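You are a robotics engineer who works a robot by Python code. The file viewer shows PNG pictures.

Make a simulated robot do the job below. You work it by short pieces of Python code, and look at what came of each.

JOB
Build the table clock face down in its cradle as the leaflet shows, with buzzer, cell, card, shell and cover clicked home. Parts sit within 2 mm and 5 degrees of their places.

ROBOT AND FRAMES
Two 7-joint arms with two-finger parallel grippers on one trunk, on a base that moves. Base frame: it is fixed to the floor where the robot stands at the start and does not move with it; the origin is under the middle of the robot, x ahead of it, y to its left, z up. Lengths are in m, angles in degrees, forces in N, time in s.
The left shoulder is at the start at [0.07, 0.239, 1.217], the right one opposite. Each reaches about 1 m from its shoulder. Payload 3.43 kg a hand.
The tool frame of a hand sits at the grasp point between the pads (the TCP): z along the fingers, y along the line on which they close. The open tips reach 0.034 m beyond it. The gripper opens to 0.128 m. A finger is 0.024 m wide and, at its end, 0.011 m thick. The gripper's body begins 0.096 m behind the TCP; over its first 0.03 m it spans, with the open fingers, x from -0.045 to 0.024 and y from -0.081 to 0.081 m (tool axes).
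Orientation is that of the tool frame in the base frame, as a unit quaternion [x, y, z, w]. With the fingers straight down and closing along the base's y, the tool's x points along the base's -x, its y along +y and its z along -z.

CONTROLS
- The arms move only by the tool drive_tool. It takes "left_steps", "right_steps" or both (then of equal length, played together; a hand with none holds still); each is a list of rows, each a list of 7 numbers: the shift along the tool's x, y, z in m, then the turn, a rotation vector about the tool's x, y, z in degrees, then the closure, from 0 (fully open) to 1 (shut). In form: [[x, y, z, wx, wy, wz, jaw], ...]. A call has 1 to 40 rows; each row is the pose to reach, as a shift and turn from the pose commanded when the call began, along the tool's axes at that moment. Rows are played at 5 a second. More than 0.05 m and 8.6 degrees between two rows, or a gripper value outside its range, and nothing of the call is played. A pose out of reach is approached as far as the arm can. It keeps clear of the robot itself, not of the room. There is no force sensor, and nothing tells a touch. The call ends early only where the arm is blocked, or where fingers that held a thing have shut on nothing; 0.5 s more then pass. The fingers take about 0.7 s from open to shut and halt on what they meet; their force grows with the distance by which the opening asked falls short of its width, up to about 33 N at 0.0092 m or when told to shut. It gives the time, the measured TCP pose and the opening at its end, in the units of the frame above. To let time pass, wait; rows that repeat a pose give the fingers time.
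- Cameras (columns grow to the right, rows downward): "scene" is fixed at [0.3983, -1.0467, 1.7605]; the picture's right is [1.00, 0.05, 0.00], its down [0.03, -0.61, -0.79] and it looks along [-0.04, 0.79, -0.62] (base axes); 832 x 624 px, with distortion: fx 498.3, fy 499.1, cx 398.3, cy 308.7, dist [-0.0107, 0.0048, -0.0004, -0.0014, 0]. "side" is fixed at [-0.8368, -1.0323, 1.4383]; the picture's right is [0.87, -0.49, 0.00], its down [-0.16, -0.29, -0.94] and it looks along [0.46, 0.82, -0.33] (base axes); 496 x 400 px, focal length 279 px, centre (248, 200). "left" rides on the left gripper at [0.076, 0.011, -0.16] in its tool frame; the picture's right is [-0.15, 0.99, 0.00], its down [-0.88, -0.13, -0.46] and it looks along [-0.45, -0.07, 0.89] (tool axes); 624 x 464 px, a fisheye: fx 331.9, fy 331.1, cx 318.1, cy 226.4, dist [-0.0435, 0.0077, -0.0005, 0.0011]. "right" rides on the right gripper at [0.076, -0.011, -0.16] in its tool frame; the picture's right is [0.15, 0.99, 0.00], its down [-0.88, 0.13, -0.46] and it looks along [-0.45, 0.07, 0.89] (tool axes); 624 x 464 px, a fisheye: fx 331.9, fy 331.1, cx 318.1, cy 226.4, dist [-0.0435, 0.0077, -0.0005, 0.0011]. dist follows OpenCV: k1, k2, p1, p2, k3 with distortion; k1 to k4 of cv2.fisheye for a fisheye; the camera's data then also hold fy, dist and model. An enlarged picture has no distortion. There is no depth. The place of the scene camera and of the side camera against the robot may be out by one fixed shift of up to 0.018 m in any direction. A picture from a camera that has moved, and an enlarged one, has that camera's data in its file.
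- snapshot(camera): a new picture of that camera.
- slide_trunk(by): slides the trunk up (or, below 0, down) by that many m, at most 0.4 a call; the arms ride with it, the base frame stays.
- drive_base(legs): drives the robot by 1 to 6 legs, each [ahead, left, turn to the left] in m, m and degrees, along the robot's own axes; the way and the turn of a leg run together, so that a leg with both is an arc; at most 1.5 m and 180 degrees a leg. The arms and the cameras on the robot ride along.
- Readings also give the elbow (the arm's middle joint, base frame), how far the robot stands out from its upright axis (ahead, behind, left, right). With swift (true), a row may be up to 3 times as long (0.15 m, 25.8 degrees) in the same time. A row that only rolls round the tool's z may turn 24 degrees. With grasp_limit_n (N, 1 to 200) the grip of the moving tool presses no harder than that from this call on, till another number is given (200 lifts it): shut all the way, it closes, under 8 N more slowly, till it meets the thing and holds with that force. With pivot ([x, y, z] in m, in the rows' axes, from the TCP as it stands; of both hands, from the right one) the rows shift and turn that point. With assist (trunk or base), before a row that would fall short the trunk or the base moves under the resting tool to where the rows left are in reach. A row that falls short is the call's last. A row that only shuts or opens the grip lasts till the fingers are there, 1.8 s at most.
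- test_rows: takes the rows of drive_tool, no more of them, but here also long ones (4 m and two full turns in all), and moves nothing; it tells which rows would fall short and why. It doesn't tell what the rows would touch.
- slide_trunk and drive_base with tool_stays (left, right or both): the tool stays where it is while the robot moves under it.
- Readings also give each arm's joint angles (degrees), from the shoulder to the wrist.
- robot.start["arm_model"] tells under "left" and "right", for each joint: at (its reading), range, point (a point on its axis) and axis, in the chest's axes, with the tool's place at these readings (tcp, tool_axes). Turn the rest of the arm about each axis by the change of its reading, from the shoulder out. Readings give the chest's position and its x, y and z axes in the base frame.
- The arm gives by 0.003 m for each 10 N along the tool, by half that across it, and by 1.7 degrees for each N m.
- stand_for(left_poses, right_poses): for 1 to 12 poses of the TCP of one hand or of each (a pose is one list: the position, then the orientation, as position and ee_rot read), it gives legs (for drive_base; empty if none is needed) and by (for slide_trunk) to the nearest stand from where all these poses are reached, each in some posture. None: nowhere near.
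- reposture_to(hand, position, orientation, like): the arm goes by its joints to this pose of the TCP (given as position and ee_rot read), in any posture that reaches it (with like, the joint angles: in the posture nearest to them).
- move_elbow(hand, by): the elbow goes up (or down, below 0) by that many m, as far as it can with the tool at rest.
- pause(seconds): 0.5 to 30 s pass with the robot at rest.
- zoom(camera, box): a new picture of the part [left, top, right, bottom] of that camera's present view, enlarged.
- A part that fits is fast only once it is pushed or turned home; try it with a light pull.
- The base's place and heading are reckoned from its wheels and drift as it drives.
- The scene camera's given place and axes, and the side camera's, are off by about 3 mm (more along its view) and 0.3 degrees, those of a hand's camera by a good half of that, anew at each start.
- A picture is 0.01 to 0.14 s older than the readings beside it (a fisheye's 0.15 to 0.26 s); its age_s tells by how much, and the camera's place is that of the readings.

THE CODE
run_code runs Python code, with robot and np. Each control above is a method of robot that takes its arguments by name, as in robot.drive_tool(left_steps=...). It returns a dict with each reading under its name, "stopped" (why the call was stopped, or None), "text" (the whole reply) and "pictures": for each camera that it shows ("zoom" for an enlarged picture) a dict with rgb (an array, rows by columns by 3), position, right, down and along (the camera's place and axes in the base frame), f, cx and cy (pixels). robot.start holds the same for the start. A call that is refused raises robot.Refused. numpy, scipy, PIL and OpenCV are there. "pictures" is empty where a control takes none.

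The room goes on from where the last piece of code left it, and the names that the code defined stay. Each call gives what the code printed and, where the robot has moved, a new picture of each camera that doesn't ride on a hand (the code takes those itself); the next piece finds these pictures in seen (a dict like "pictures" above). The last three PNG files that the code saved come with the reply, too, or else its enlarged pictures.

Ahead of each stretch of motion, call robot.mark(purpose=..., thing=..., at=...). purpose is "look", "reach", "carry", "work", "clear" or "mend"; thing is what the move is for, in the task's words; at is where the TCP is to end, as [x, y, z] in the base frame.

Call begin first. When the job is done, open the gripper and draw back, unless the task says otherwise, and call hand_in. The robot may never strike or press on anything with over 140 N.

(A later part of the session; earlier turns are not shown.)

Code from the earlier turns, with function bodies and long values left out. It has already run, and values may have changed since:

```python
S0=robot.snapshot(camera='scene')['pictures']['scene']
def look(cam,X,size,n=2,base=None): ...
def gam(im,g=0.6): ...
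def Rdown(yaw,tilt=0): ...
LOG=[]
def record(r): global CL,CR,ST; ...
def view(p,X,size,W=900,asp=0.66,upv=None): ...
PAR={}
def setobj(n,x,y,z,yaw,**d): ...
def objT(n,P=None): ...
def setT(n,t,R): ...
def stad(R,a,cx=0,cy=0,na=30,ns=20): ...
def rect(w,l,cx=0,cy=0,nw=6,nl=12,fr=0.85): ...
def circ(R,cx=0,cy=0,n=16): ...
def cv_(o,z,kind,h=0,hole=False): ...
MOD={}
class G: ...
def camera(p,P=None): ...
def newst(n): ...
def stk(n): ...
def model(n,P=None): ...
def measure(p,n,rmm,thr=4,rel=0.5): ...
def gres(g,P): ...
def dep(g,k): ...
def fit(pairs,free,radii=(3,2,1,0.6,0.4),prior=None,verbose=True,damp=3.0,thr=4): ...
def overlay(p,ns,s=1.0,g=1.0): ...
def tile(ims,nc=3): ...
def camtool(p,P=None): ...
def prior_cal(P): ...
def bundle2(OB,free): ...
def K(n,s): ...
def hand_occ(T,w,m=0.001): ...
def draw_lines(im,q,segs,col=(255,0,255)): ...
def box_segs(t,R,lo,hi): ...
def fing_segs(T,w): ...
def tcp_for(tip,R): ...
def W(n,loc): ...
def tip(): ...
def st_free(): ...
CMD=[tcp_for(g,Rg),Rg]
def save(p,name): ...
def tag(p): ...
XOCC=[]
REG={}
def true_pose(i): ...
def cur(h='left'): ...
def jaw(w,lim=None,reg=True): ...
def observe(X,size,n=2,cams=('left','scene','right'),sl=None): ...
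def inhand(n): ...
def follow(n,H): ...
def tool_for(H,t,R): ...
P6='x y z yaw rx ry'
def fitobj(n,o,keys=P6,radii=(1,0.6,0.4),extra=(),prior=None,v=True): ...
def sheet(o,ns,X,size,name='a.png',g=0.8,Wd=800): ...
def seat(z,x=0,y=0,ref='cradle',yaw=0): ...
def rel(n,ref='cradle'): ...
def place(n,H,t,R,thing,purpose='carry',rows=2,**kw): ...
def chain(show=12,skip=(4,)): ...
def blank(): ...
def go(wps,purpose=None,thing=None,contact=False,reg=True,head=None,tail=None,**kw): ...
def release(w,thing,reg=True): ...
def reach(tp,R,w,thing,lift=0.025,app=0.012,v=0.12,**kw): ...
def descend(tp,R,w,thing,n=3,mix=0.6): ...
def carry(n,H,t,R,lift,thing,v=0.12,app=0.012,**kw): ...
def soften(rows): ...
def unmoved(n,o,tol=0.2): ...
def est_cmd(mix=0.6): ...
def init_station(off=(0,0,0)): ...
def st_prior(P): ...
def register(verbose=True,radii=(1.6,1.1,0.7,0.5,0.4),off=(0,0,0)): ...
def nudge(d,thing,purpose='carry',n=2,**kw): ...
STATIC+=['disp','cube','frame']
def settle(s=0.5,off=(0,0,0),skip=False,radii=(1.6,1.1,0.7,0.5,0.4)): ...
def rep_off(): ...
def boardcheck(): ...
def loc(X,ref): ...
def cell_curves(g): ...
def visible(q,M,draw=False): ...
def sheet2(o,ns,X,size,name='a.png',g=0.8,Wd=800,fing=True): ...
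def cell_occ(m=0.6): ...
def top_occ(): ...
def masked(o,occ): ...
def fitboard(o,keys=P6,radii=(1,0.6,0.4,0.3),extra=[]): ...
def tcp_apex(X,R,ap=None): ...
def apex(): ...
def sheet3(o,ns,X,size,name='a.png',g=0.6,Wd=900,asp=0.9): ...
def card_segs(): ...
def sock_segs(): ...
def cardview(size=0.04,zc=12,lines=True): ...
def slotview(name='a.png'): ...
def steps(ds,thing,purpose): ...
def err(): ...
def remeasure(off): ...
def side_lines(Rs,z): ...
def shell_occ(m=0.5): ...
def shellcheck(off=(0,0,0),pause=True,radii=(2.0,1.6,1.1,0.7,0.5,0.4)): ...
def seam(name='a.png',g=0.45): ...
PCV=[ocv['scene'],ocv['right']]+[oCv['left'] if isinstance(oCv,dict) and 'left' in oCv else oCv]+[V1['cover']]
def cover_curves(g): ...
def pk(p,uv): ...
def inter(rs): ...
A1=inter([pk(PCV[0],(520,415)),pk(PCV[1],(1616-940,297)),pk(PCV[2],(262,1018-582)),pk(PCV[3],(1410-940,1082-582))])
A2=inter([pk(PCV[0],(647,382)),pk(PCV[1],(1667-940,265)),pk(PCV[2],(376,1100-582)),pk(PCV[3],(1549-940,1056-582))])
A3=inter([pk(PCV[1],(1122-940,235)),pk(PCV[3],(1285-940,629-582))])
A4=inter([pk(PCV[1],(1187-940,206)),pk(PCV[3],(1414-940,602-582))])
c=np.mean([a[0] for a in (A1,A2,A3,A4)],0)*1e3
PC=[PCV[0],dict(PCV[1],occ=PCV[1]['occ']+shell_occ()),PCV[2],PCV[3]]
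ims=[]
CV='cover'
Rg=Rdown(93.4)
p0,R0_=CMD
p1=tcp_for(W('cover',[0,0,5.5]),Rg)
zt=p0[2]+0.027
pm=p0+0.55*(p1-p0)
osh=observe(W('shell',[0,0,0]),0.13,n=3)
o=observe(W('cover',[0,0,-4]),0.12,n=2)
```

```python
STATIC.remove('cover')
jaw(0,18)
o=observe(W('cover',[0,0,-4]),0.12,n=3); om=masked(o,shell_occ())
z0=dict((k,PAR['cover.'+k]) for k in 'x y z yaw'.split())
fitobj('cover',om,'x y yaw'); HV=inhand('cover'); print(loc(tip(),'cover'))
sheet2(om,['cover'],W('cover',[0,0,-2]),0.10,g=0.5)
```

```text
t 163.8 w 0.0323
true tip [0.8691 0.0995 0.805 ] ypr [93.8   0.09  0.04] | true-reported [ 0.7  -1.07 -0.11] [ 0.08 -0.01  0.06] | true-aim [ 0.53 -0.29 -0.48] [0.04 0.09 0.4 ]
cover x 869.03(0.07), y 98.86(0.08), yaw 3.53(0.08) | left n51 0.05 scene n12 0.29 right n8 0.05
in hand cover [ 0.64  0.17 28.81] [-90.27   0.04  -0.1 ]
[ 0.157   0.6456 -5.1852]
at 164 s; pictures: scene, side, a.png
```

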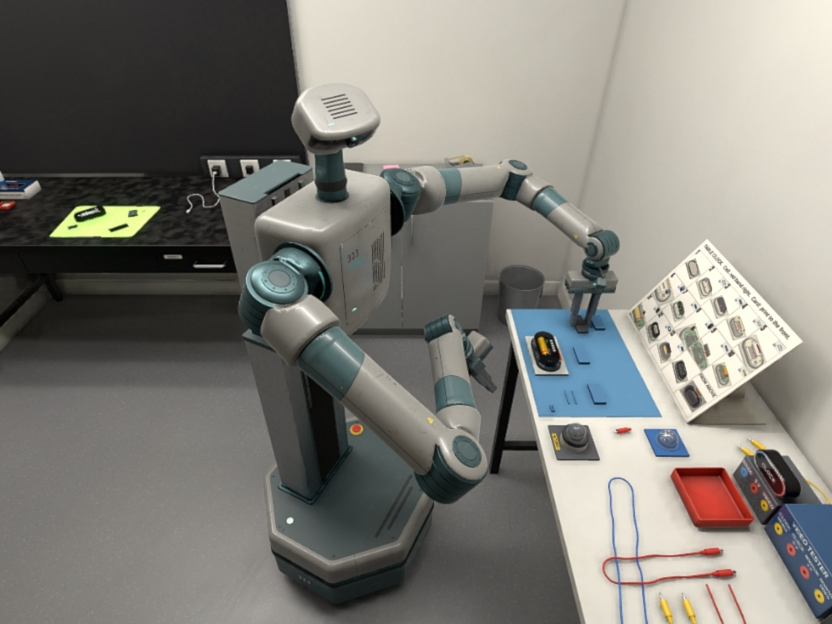

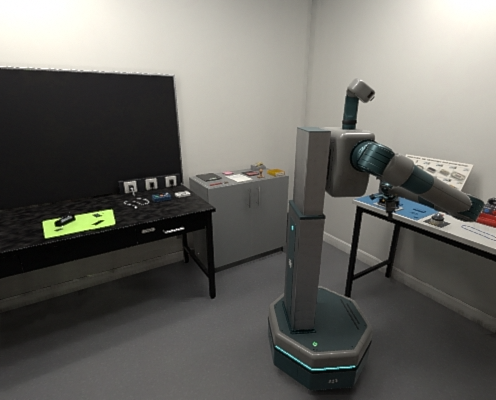

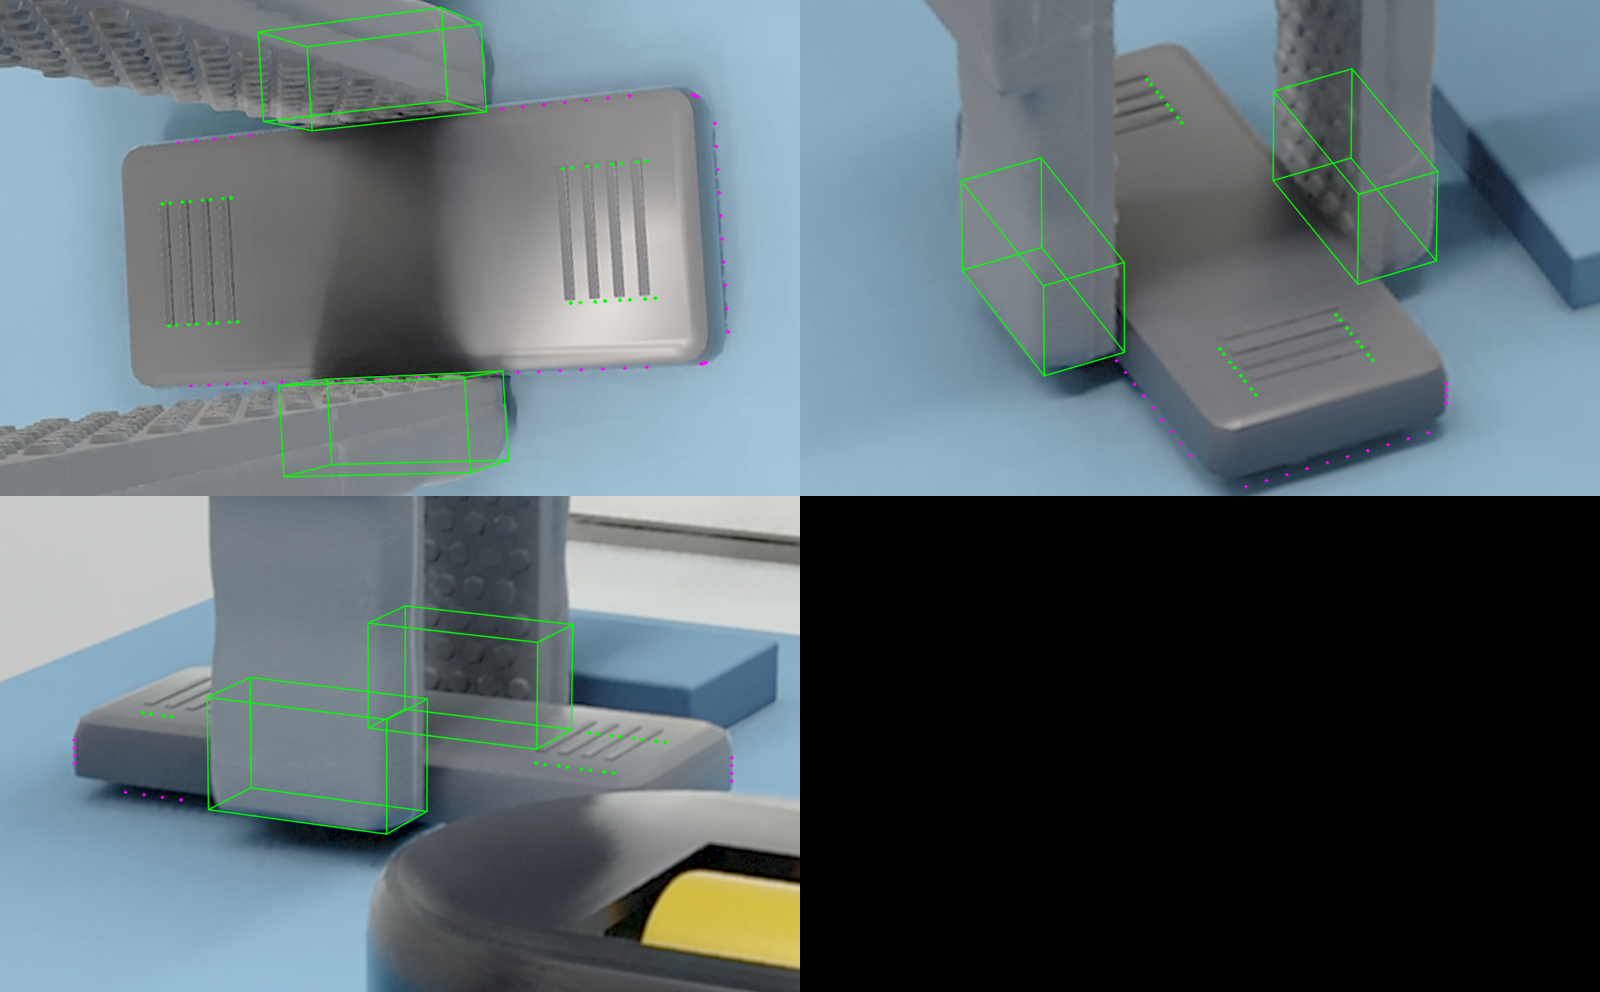

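```python
PAR['cover.z']+=1.5; PAR['cover.y']=99.5
fitobj('cover',om,P6,radii=(1.2,0.8,0.5,0.3)); HV=inhand('cover'); print(loc(tip(),'cover'))
sheet2(om,['cover'],W('cover',[0,0,-2]),0.10,g=0.5,Wd=940)
rel('key','shell')
```

```text
cover x 868.97(0.09), y 98.62(0.09), z 811.77(0.18), yaw 3.71(0.08), rx -0.92(0.28), ry -0.09(0.63) | left n44 0.04 scene n13 0.09 right n14 0.04
in hand cover [ 0.93  0.17 27.26] [-90.1    0.97  -0.09]
[ 0.1623  1.0431 -6.7235]
key in shell [15.93 -0.52 -4.66] yaw,ry,rx [-0.69  0.3  -0.13]
at 164 s; pictures: a.png
```

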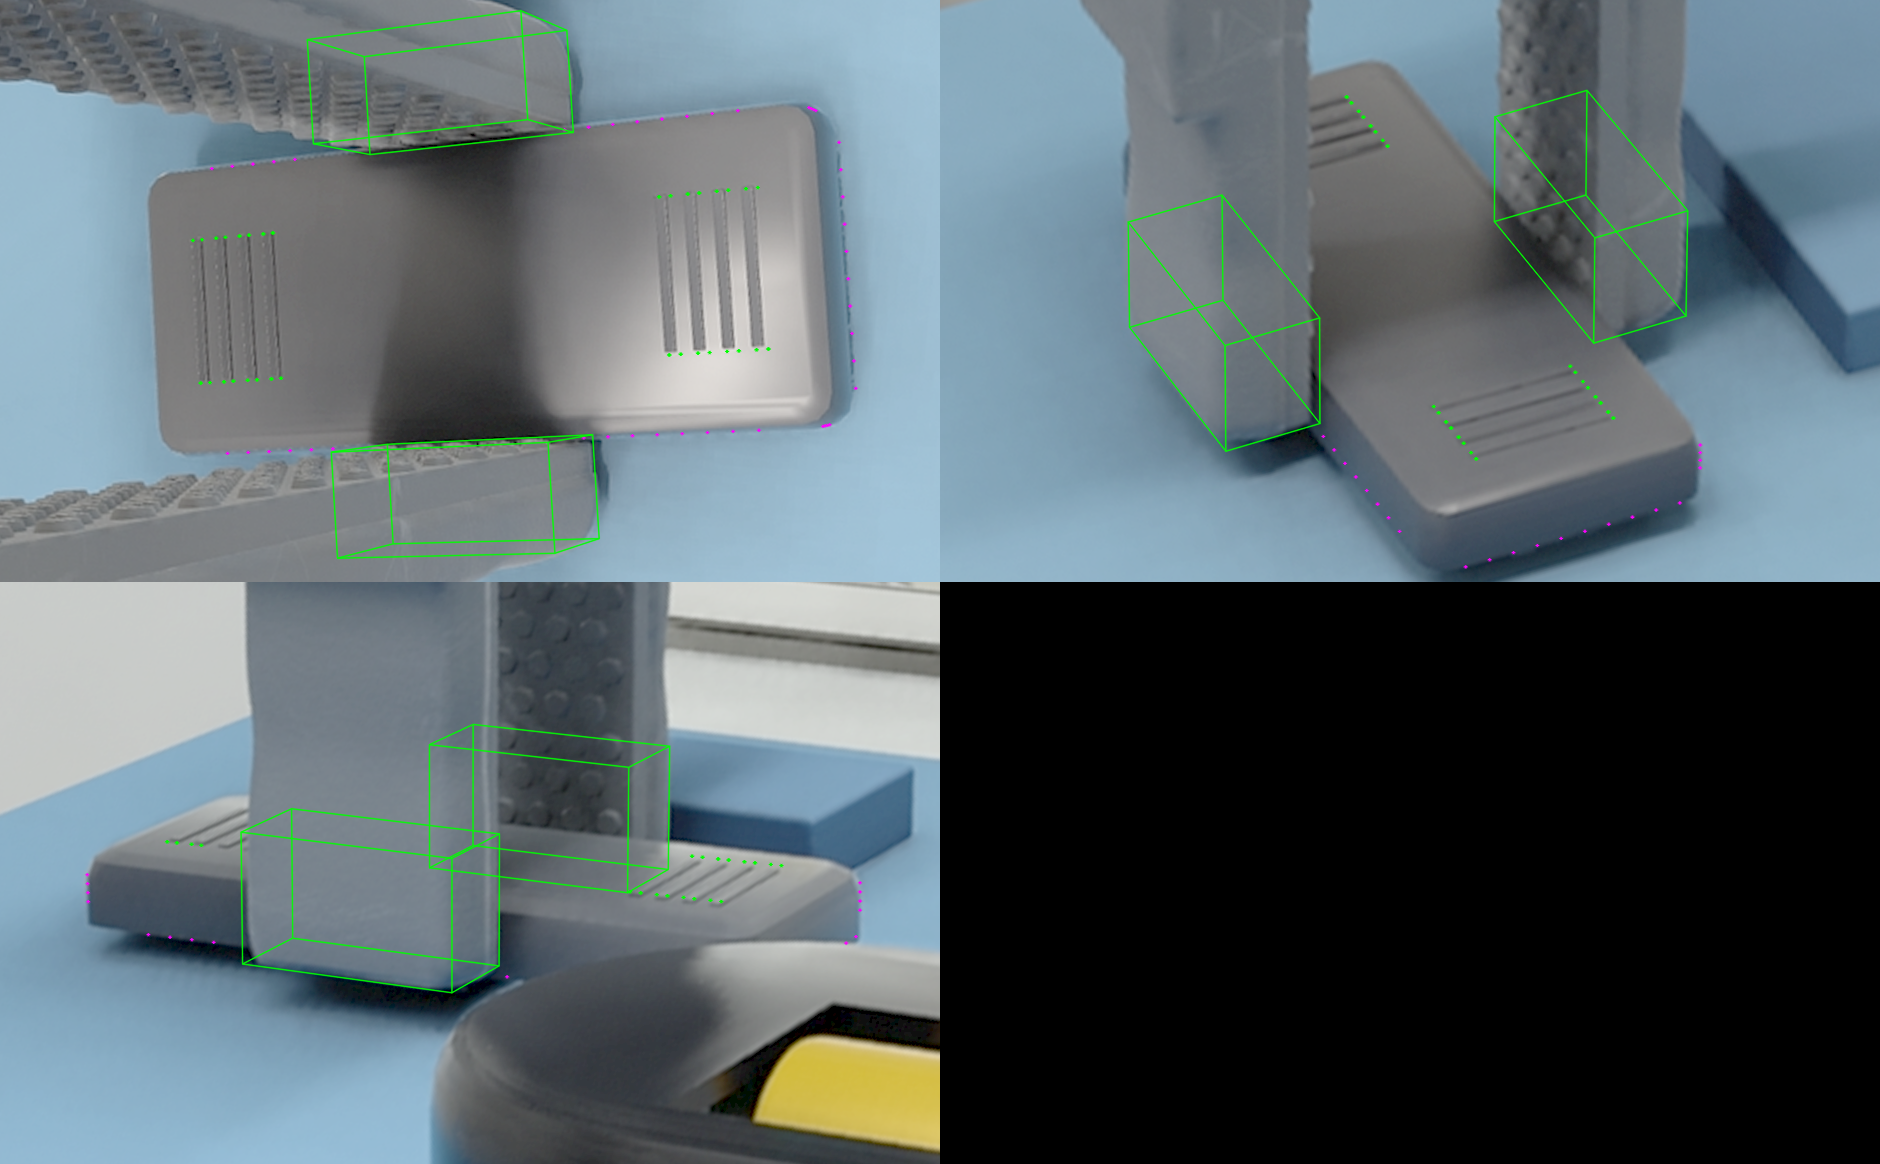

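```python
PAR['shell.rx']=0; PAR['shell.ry']=0
PAR['cover.rx']=-0.5; PAR['cover.ry']=0; HV=inhand('cover')
est_cmd(0.0); p0,R0_=CMD
p1,R1=tool_for(HV,*seat(13.4,PAR['shell.wx'],0,ref='shell')); zt=p1[2]+0.012
pa=p0+0.35*(p1-p0)
go([(p0+[0,0,0.02],R0_,None),([pa[0],pa[1],zt],R1,None),([p1[0],p1[1],zt],R1,None),(p1,R1,None)],'carry',CV,contact=True,v=0.11,blend=0.011,reg=False)
def cover_occ(m=0.7):
    t,R=objT('cover'); return [(t,R,np.array([-16-m,-39-m,-10.5])/1e3,np.array([16+m,39+m,m*0.5])/1e3)]
STATIC[:]=['cradle','stand1','cstand','stand2']
def covercheck(off=(0,0,0),radii=(2.0,1.6,1.1,0.7,0.5,0.4),keys=P6,pause=True):
    setT('cover',CMD[0]+np.array(off)+CMD[1]@HV[0],CMD[1]@HV[1]); XOCC[:]=shell_occ()+cover_occ()
    if pause: settle(off=off,radii=radii)
    else: register(False,radii,off=off)
    XOCC[:]=[]; follow('cover',HV); print('by hand:',end=' '); rel('cover','shell')
    o=observe(W('cover',[0,0,-6]),0.12,n=4)
    fitobj('cover',o,keys,radii=(1.2,0.8,0.5,0.3)); H=inhand('cover'); rel('cover','shell'); print('tip in shell',loc(tip(),'shell'))
    return o
o=covercheck(radii=(3,2.0,1.6,1.1,0.7,0.5,0.4))
sheet2(o,['cover','shell'],W('cover',[0,0,-6]),0.10,g=0.45,Wd=940,fing=False)
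```

```text
in hand cover [ 0.93  0.17 27.26] [-90.1    0.55  -0.03]
t 166.9 rows 14 w 0.0323 j [70.5, 57.6, -81.4, 122.1, -103.3, 89.3, 0.5]
t 167.4 w 0.0323
true tip [ 0.7361 -0.0368  0.8467] ypr [92.13 -0.05  0.59] | true-reported [-0.4  -2.78  0.11] [-0.03  0.05  0.08] | true-aim [-1.69 -0.5   0.15] [ 0.05 -0.1   0.02]
by hand: cover in shell [-8.12 -0.45 13.55] yaw,ry,rx [ 0.02 -0.1   0.04]
cover x 735.70(0.09), y -37.28(0.10), z 853.50(0.13), yaw 1.77(0.11), rx 0.06(0.14), ry -0.50(0.45) | left n41 0.04 scene n39 0.08 right n14 0.02
in hand cover [ 0.32 -0.08 28.53] [-90.3    0.53  -0.56]
cover in shell [-8.34  0.07 13.65] yaw,ry,rx [-0.23 -0.5   0.04]
tip in shell [-8.4277  0.4441  8.1839]
at 167 s; pictures: scene, side, a.png
```

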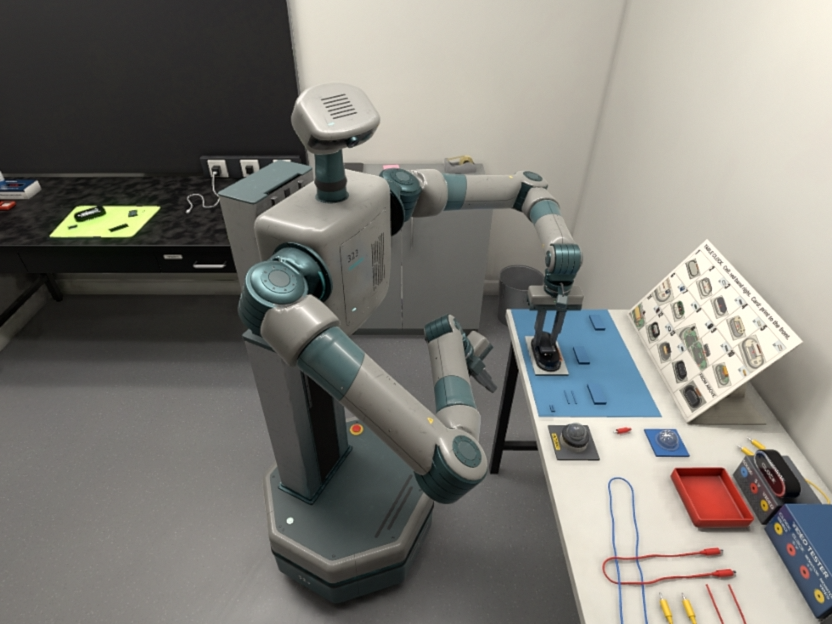

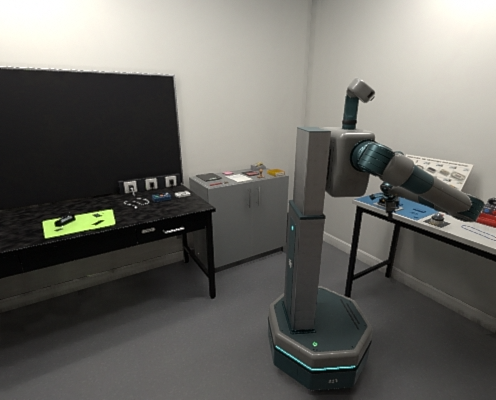

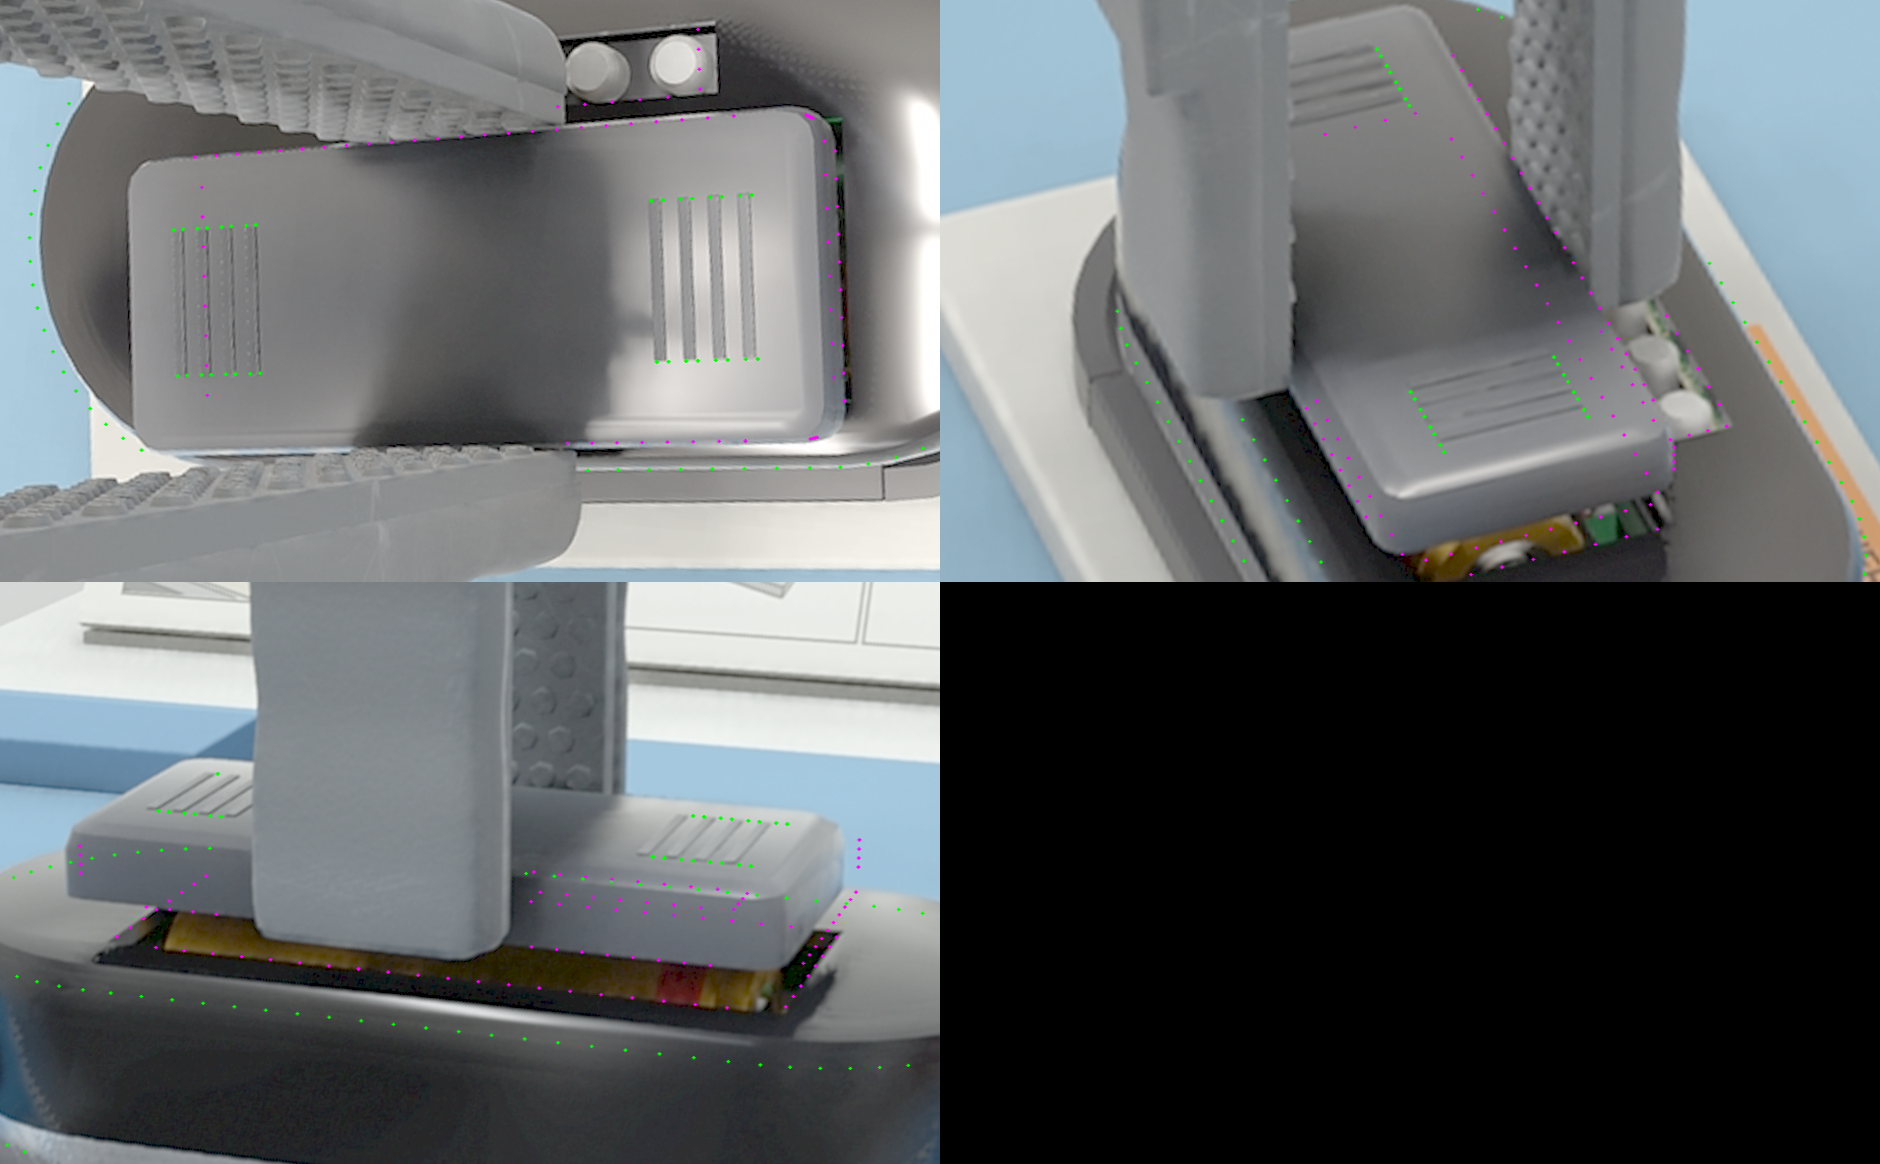

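```python
def shell_occ(m=0.3):
    t,R=objT('shell'); out=[]
    for a in (8,25,42,58,72,84):
        w=(27.7+m)*np.cos(np.radians(a))/1e3; l=(35+(27.7+m)*np.sin(np.radians(a)))/1e3
        out.append((t,R,np.array([-w-.0004,-l-.0004,-.0225]),np.array([w+.0004,l+.0004,-0.002])))
    return out
def covercheck(off=(0,0,0),radii=(1.5,1.1,0.7,0.5,0.4),keys=P6,pause=True,skeys='x y yaw'):
    setT('cover',CMD[0]+np.array(off)+CMD[1]@HV[0],CMD[1]@HV[1]); XOCC[:]=shell_occ()+cover_occ()
    if pause: settle(off=off,radii=radii)
    else: register(False,radii,off=off)
    XOCC[:]=[]; follow('cover',HV)
    o=observe(W('cover',[0,0,-6]),0.12,n=4); os_=masked(o,cover_occ()+cell_occ())
    ex=[(p,'shell') for p in os_.values()]
    fit(REG[len(LOG)]+ex,st_free(),radii=radii,prior=st_prior,verbose=False); follow('cover',HV); print('by hand:',end=' '); rel('cover','shell')
    fitobj('cover',o,keys,radii=(1.5,1.2,0.8,0.5,0.3),extra=ex); H=inhand('cover'); rel('cover','shell'); print('tip in shell',loc(tip(),'shell'),'err',err()*1e3)
    ims=[]
    for c,p in o.items():
        v=view(p,W('cover',[0,0,-6]),0.105,940,0.62,upv=[1,0,0] if c=='left' else [0,0,1]); v['occ']=p['occ']; v['rgb']=overlay(v,['cover'],1,0.45); v['occ']=os_[c]['occ']; ims.append(overlay(v,['shell']))
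    save(tile(ims,2),'a.png')
    return o
HV=(np.array([0.3,0,28.2])/1e3,HV[1])
o=covercheck(off=np.array([-1.8,1.3,1.0])/1e3,pause=False)
```

```text
true tip [ 0.7356 -0.0352  0.8478] ypr [92.02  0.04  0.5 ] | true-reported [-0.91 -1.18  1.27] [-0.11  0.15 -0.03] | true-aim [-2.2   1.1   1.31] [-0.04 -0.01 -0.1 ]
by hand: cover in shell [-8.4   1.82 13.77] yaw,ry,rx [-0.1  -0.02 -0.05]
cover x 735.68(0.07), y -35.61(0.07), z 853.42(0.10), yaw 1.88(0.12), rx 0.18(0.13), ry -0.16(0.31) | left n43 0.08 scene n39 0.05 right n31 0.04
in hand cover [ 0.34 -0.12 28.43] [-90.15   0.36  -0.18]
cover in shell [-8.3   1.74 13.57] yaw,ry,rx [-0.13 -0.16  0.18]
tip in shell [-8.4206  2.1287  8.0013] err [-2.2285  1.058   1.3322]
at 167 s; pictures: a.png
```

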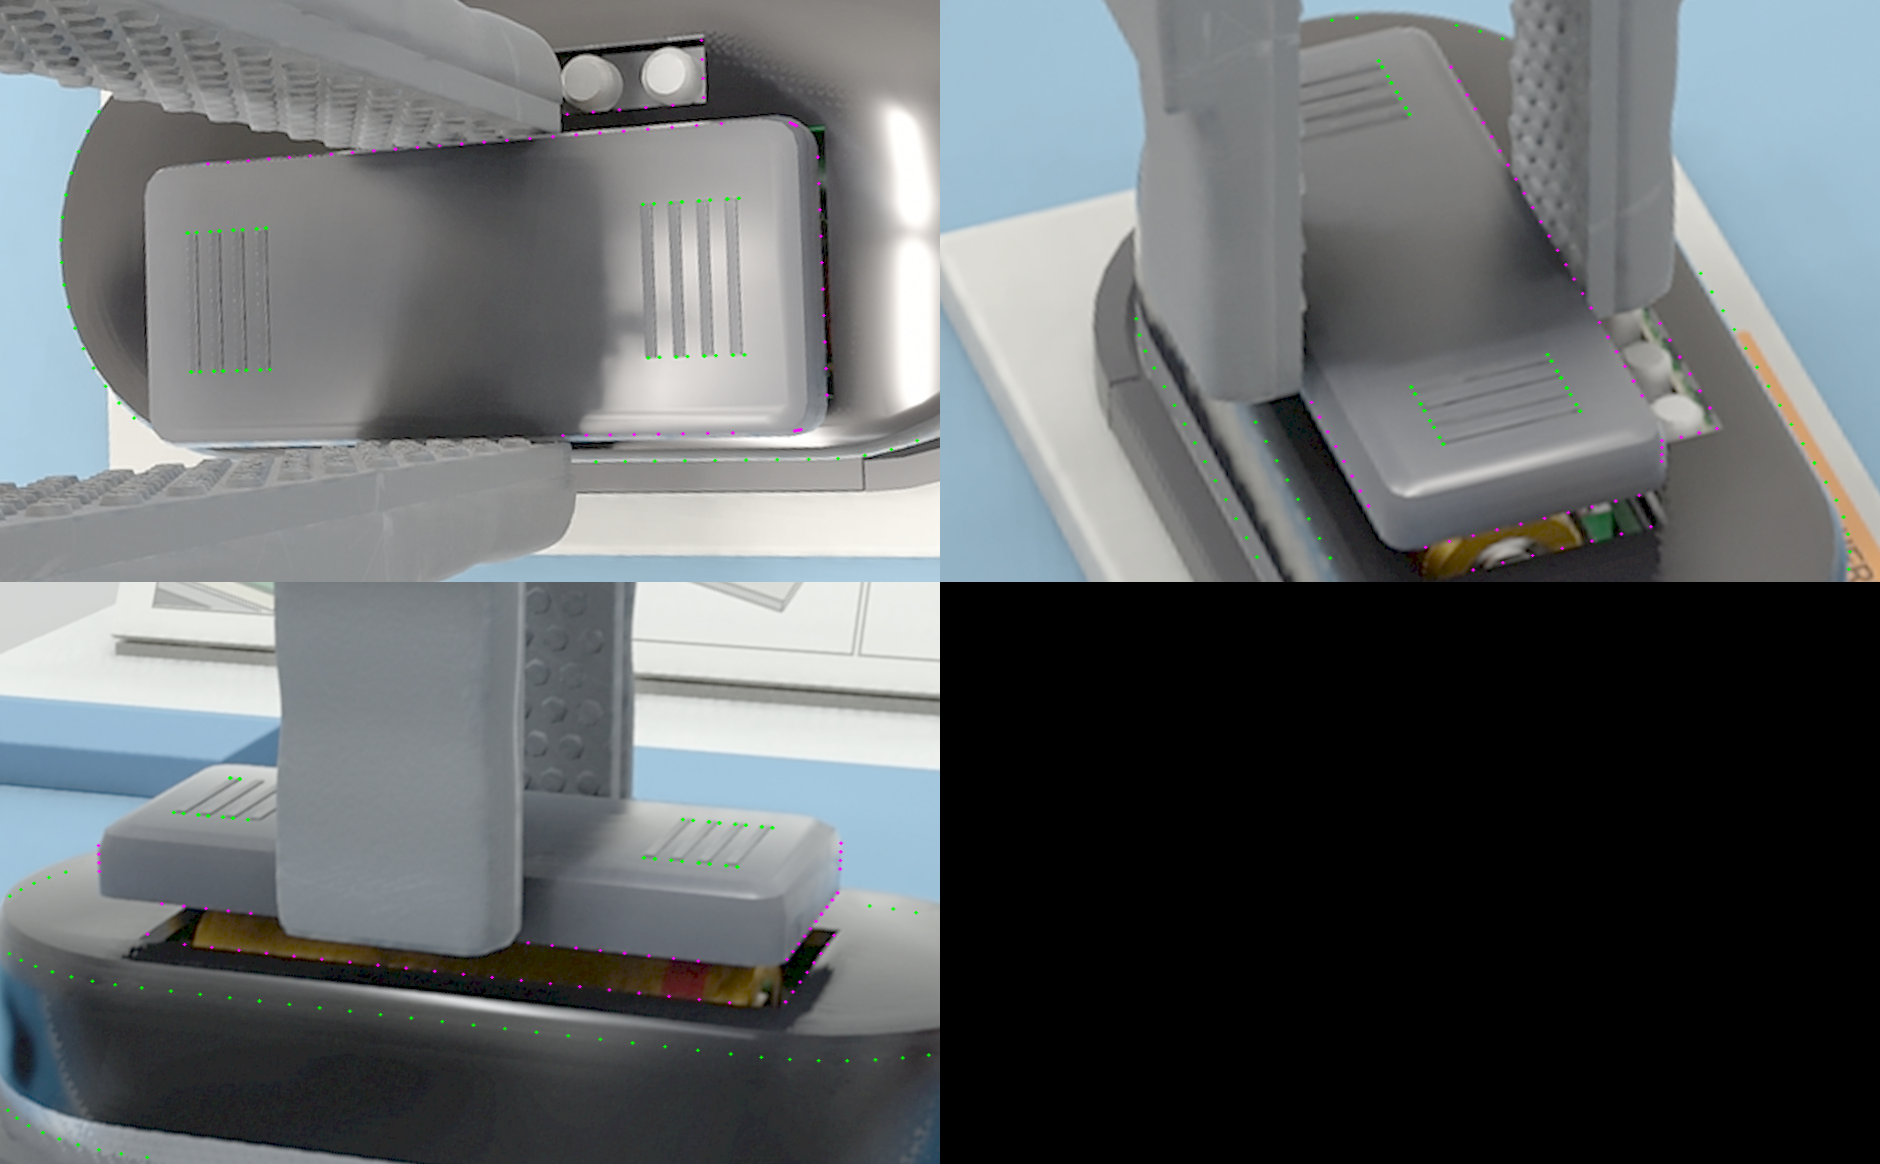

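```python
HV=inhand('cover'); e0=err()
steps([[0.9,-0.9,-0.6],[1.6,-1.6,-1.6],[1.6,-1.6,-2.2]],CV,'carry')
o=covercheck(off=e0)
```

```text
in hand cover [ 0.34 -0.12 28.43] [-90.15   0.36  -0.18]
t 168.5 w 0.0323
t 169.0 w 0.0323
true tip [ 0.7381 -0.0368  0.8453] ypr [92.07  0.07  0.48] | true-reported [-0.83  0.09  1.41] [-0.05  0.13 -0.05] | true-aim [-1.35  1.04  1.02] [-0.07  0.03 -0.04]
by hand: cover in shell [-5.81  0.1  11.06] yaw,ry,rx [-0.09 -0.12  0.12]
cover x 738.19(0.07), y -37.19(0.07), z 850.90(0.10), yaw 1.81(0.11), rx 0.10(0.12), ry -0.22(0.34) | left n40 0.04 scene n39 0.08 right n30 0.03
in hand cover [ 0.32 -0.09 28.48] [-90.26   0.42  -0.29]
cover in shell [-5.85  0.07 11.05] yaw,ry,rx [-0.19 -0.22  0.1 ]
tip in shell [-5.9379  0.4371  5.5286] err [-1.3461  0.9941  1.0595]
at 169 s; pictures: scene, side, a.png
```

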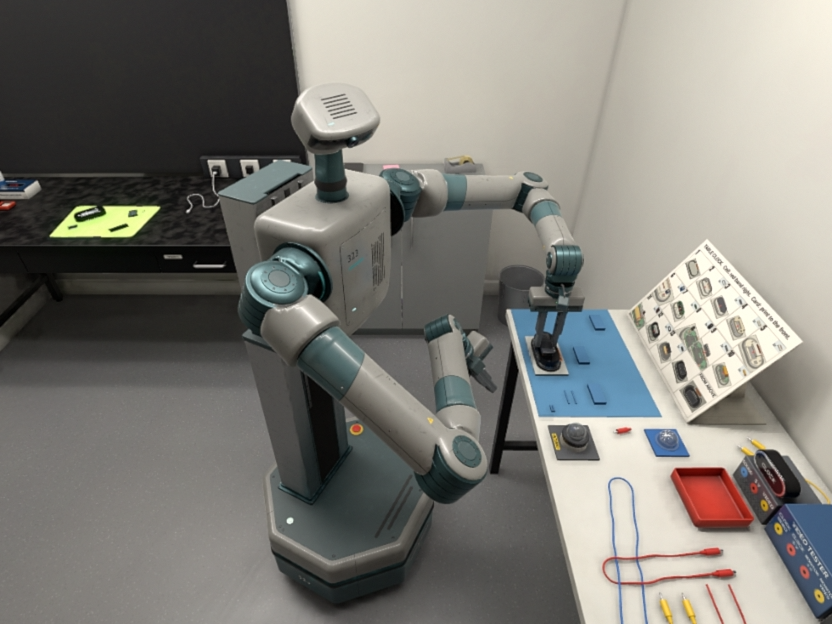

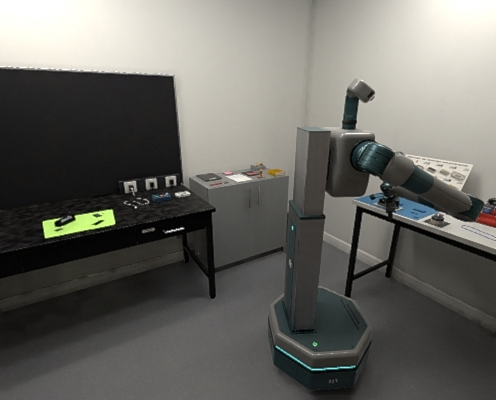

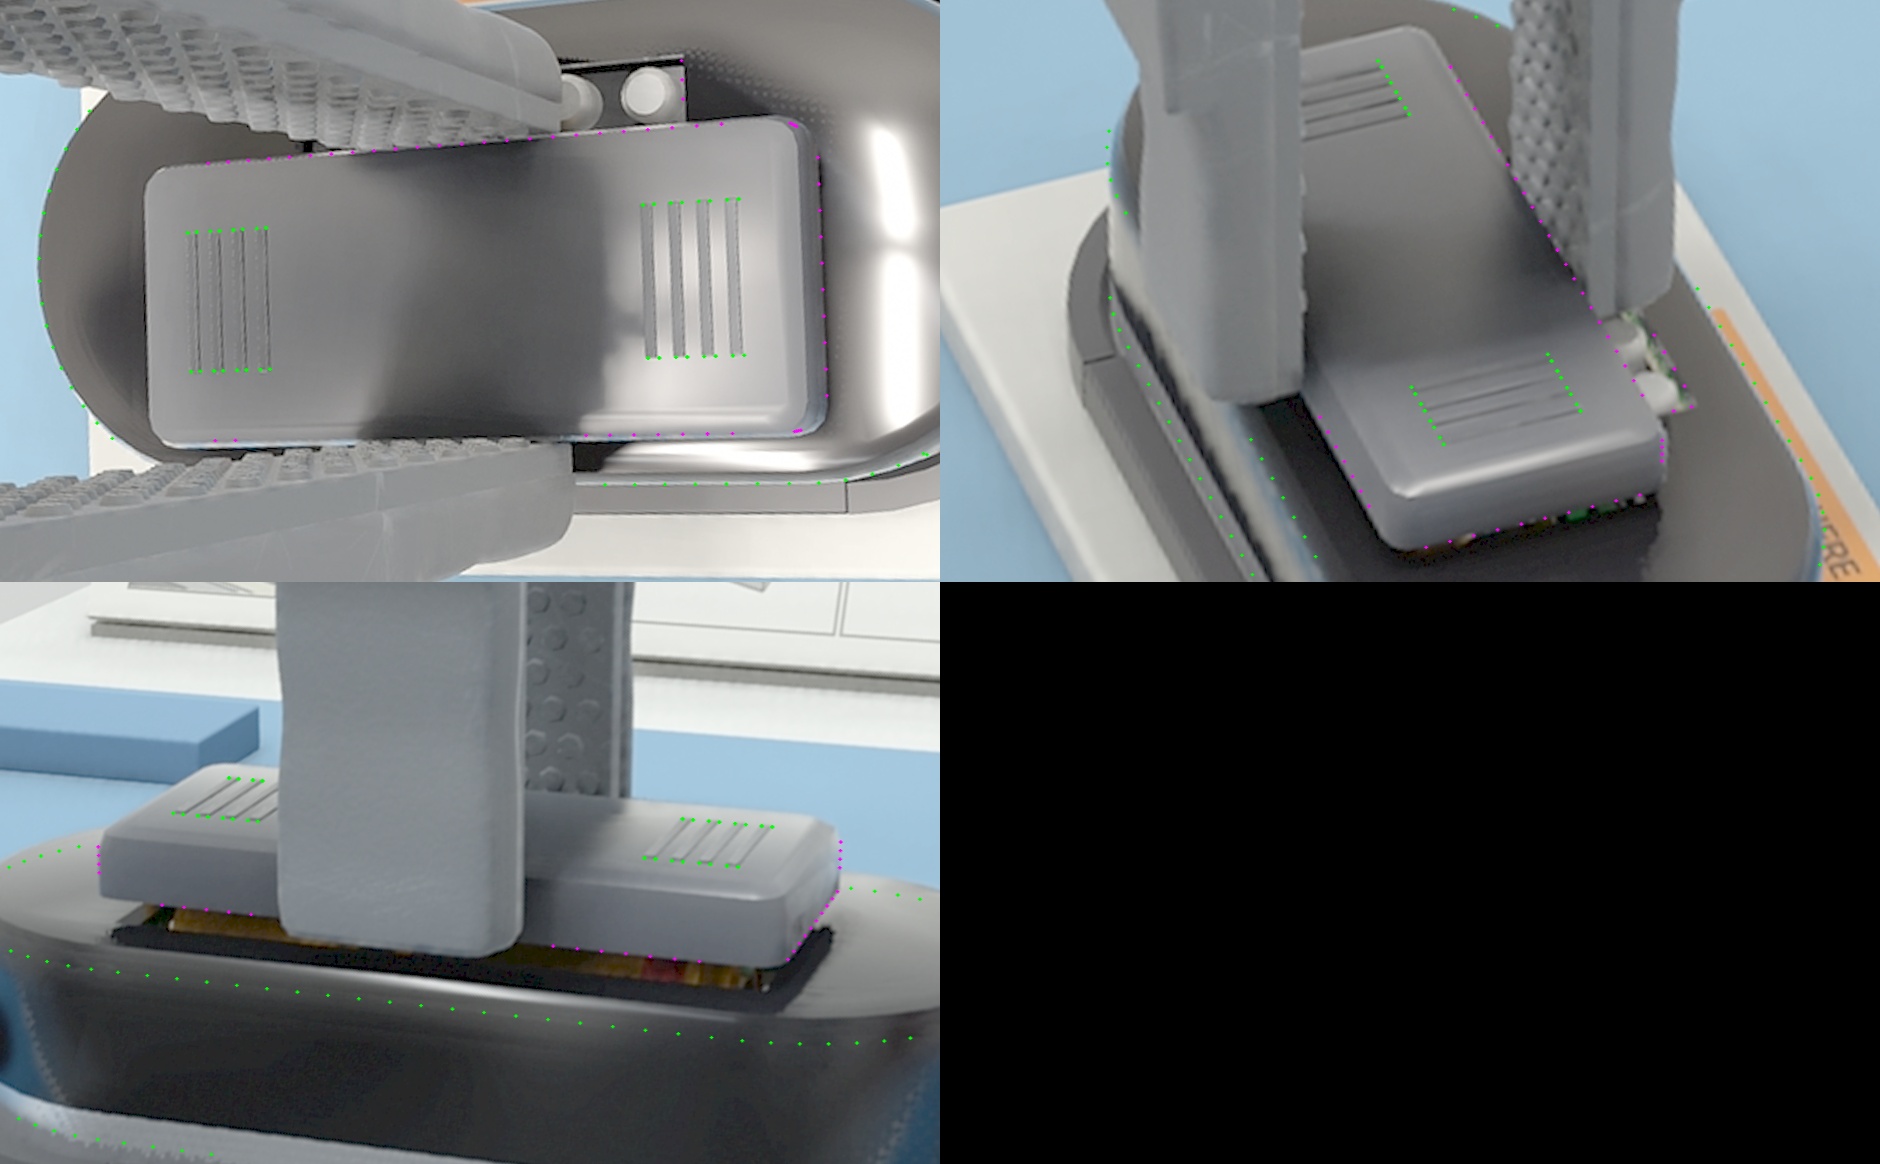

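```python
e0=err()
steps([[-0.35,0,-0.3],[-0.35,0,-1.6],[-0.35,0,-3.2]],CV,'carry')
o=covercheck(off=e0+np.array([-0.1,0,0.6])/1e3); print('extra',(err()-e0)*1e3)
```

```text
t 169.9 w 0.0323
t 170.4 w 0.0323
true tip [ 0.7377 -0.0372  0.8433] ypr [92.03  0.    0.43] | true-reported [-1.04 -2.    0.7 ] [-0.03  0.17 -0.12] | true-aim [-1.38  0.61  2.23] [-0.12 -0.05 -0.08]
by hand: cover in shell [-6.22 -0.33  9.07] yaw,ry,rx [-0.12 -0.19  0.07]
cover x 737.68(0.08), y -38.42(0.09), z 849.36(0.12), yaw 2.30(0.12), rx 0.29(0.14), ry -1.59(0.41) | left n41 0.08 scene n35 0.12 right n28 0.27
in hand cover [ 1.16  0.07 27.99] [-89.72   0.17  -1.59]
cover in shell [-6.4  -1.14  9.51] yaw,ry,rx [ 0.3  -1.6   0.24]
tip in shell [-6.3349  0.0639  3.5027] err [-1.3801  0.6202  2.2336]
extra [-0.034  -0.3739  1.1742]
at 170 s; pictures: scene, side, a.png
```

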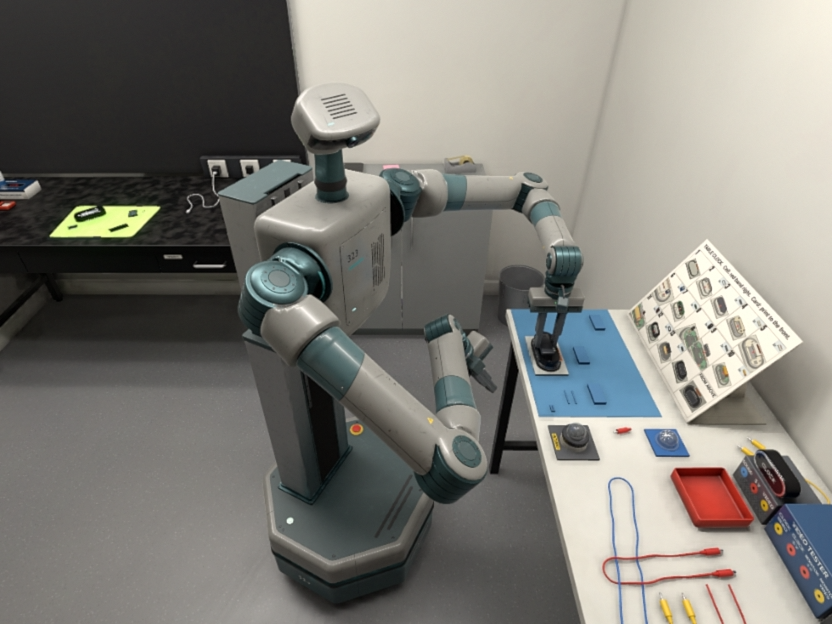

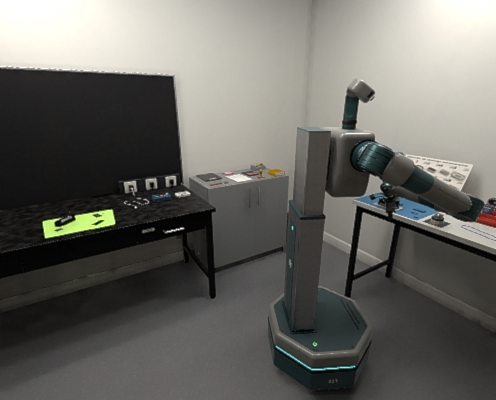

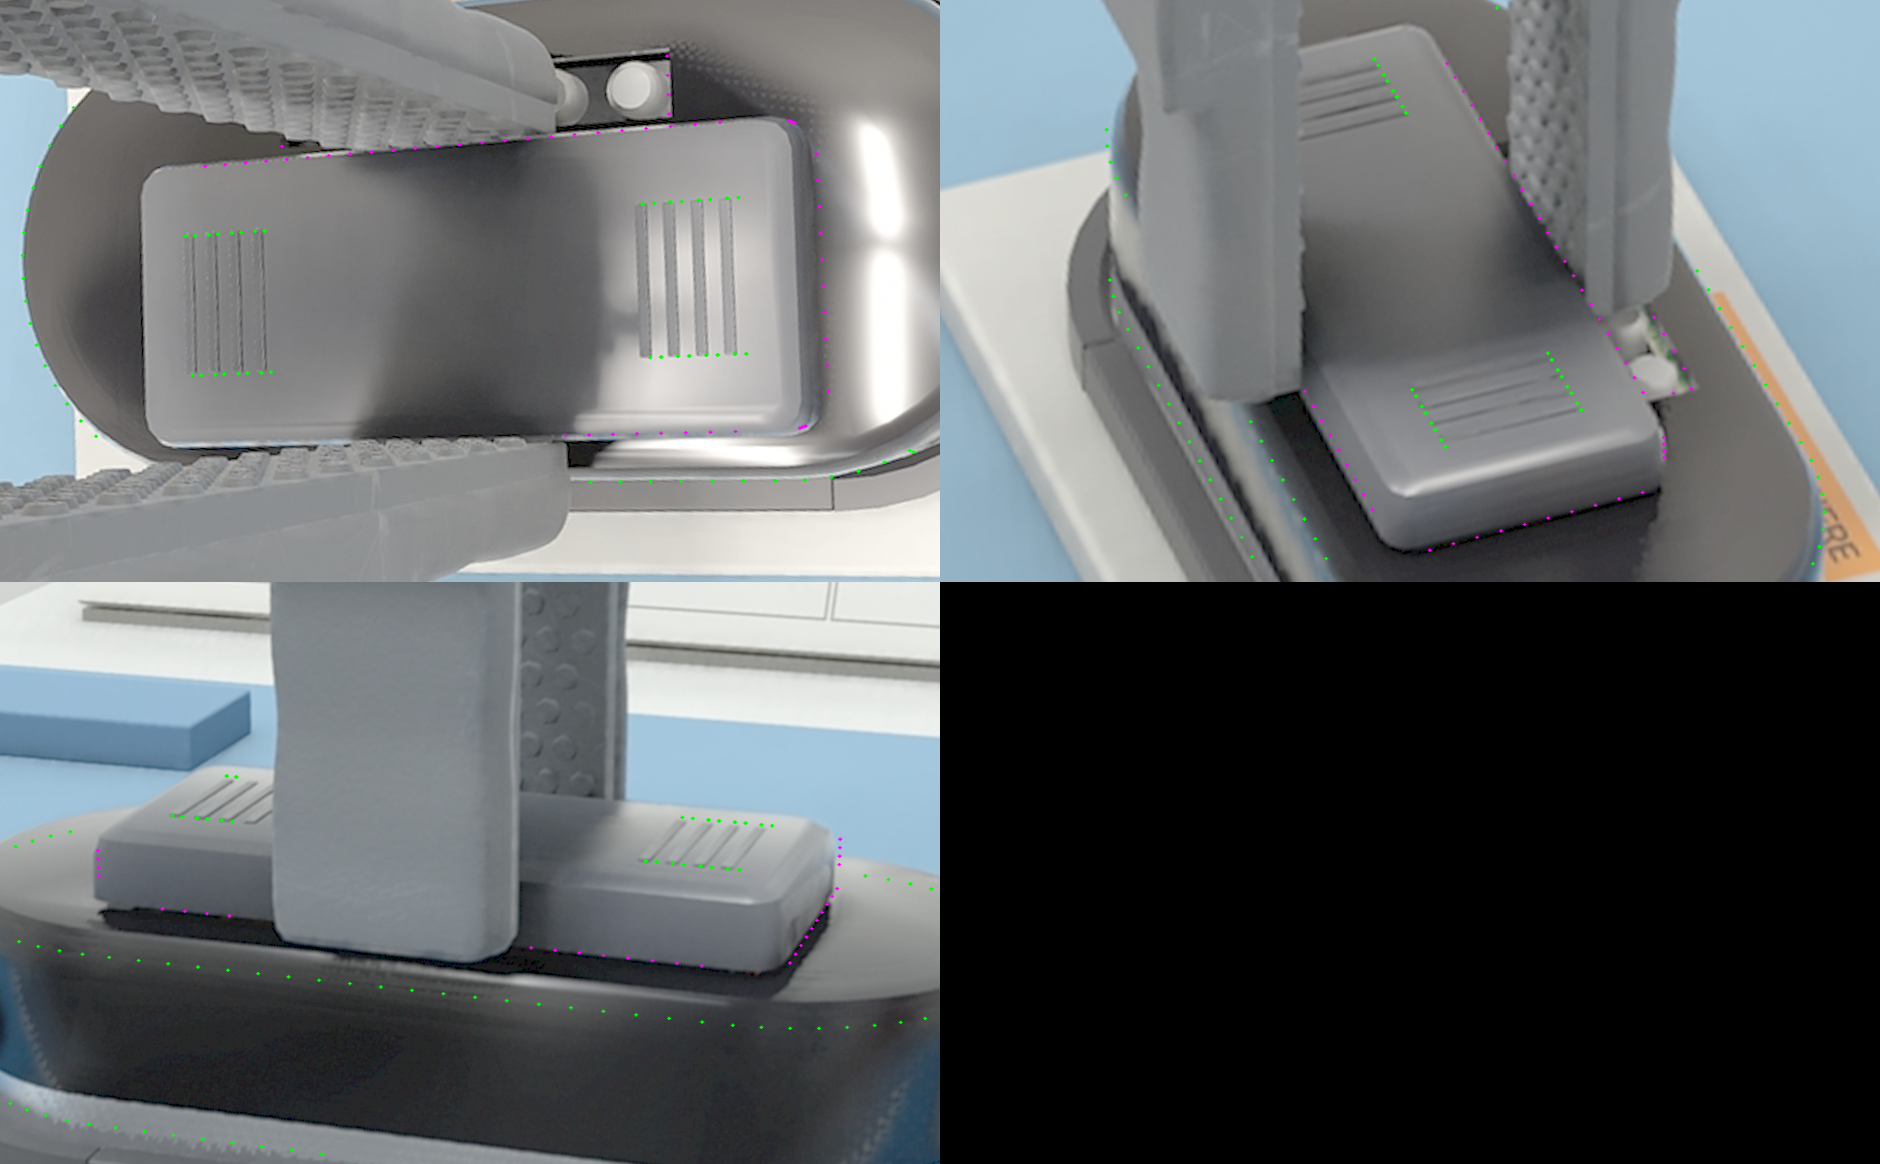

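```python
steps([[0,0.1,-1.5],[0,0.1,-3.2]],CV,'work')
o=covercheck(off=e0+np.array([0,-0.2,3.2])/1e3,keys='x y z yaw'); print('extra',(err()-e0)*1e3)
def cseam(name='b.png',g=0.4):
    ims=[]
    for cam,l,s in (('right',[-20,32,3],0.04),('right',[-15,-32,3],0.04),('right',[-22,0,3],0.04),('scene',[-8,-38,3],0.05),('left',[-6,-39,3],0.05),('scene',[14,-14,3],0.04)):
        X=W('cradle',np.array(l)+[0,0,32]); p=tag(look(cam,X,0.07 if cam!='scene' else 0.15,4,{'right':CR,'scene':S0,'left':CL}[cam]))
        ims.append(gam(view(p,X,s,630,0.75,upv=[0,0,1])['rgb'],g))
    save(tile(ims,3),name)
cseam()
```

```text
t 170.9 w 0.0323
t 171.4 w 0.0323
true tip [ 0.7379 -0.0369  0.8422] ypr [92.02 -0.18  0.33] | true-reported [-0.07 -1.02  1.76] [-0.06  0.16 -0.03] | true-aim [-1.18  0.86  4.23] [-0.21 -0.22 -0.09]
by hand: cover in shell [-6.02  0.03  7.88] yaw,ry,rx [-0.14 -0.36 -0.03]
cover x 738.21(0.06), y -37.39(0.07), z 847.83(0.08), yaw 2.27(0.09) | left n34 0.05 scene n26 0.11 right n28 0.07
in hand cover [ 0.48 -0.33 28.35] [-89.75   0.36  -0.17]
cover in shell [-5.83 -0.13  7.98] yaw,ry,rx [ 0.26 -0.36 -0.03]
tip in shell [-6.1447  0.3836  2.3287] err [-1.1975  0.8464  4.2596]
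extra [ 0.1486 -0.1477  3.2002]
at 171 s; pictures: scene, side, a.png, b.png
```

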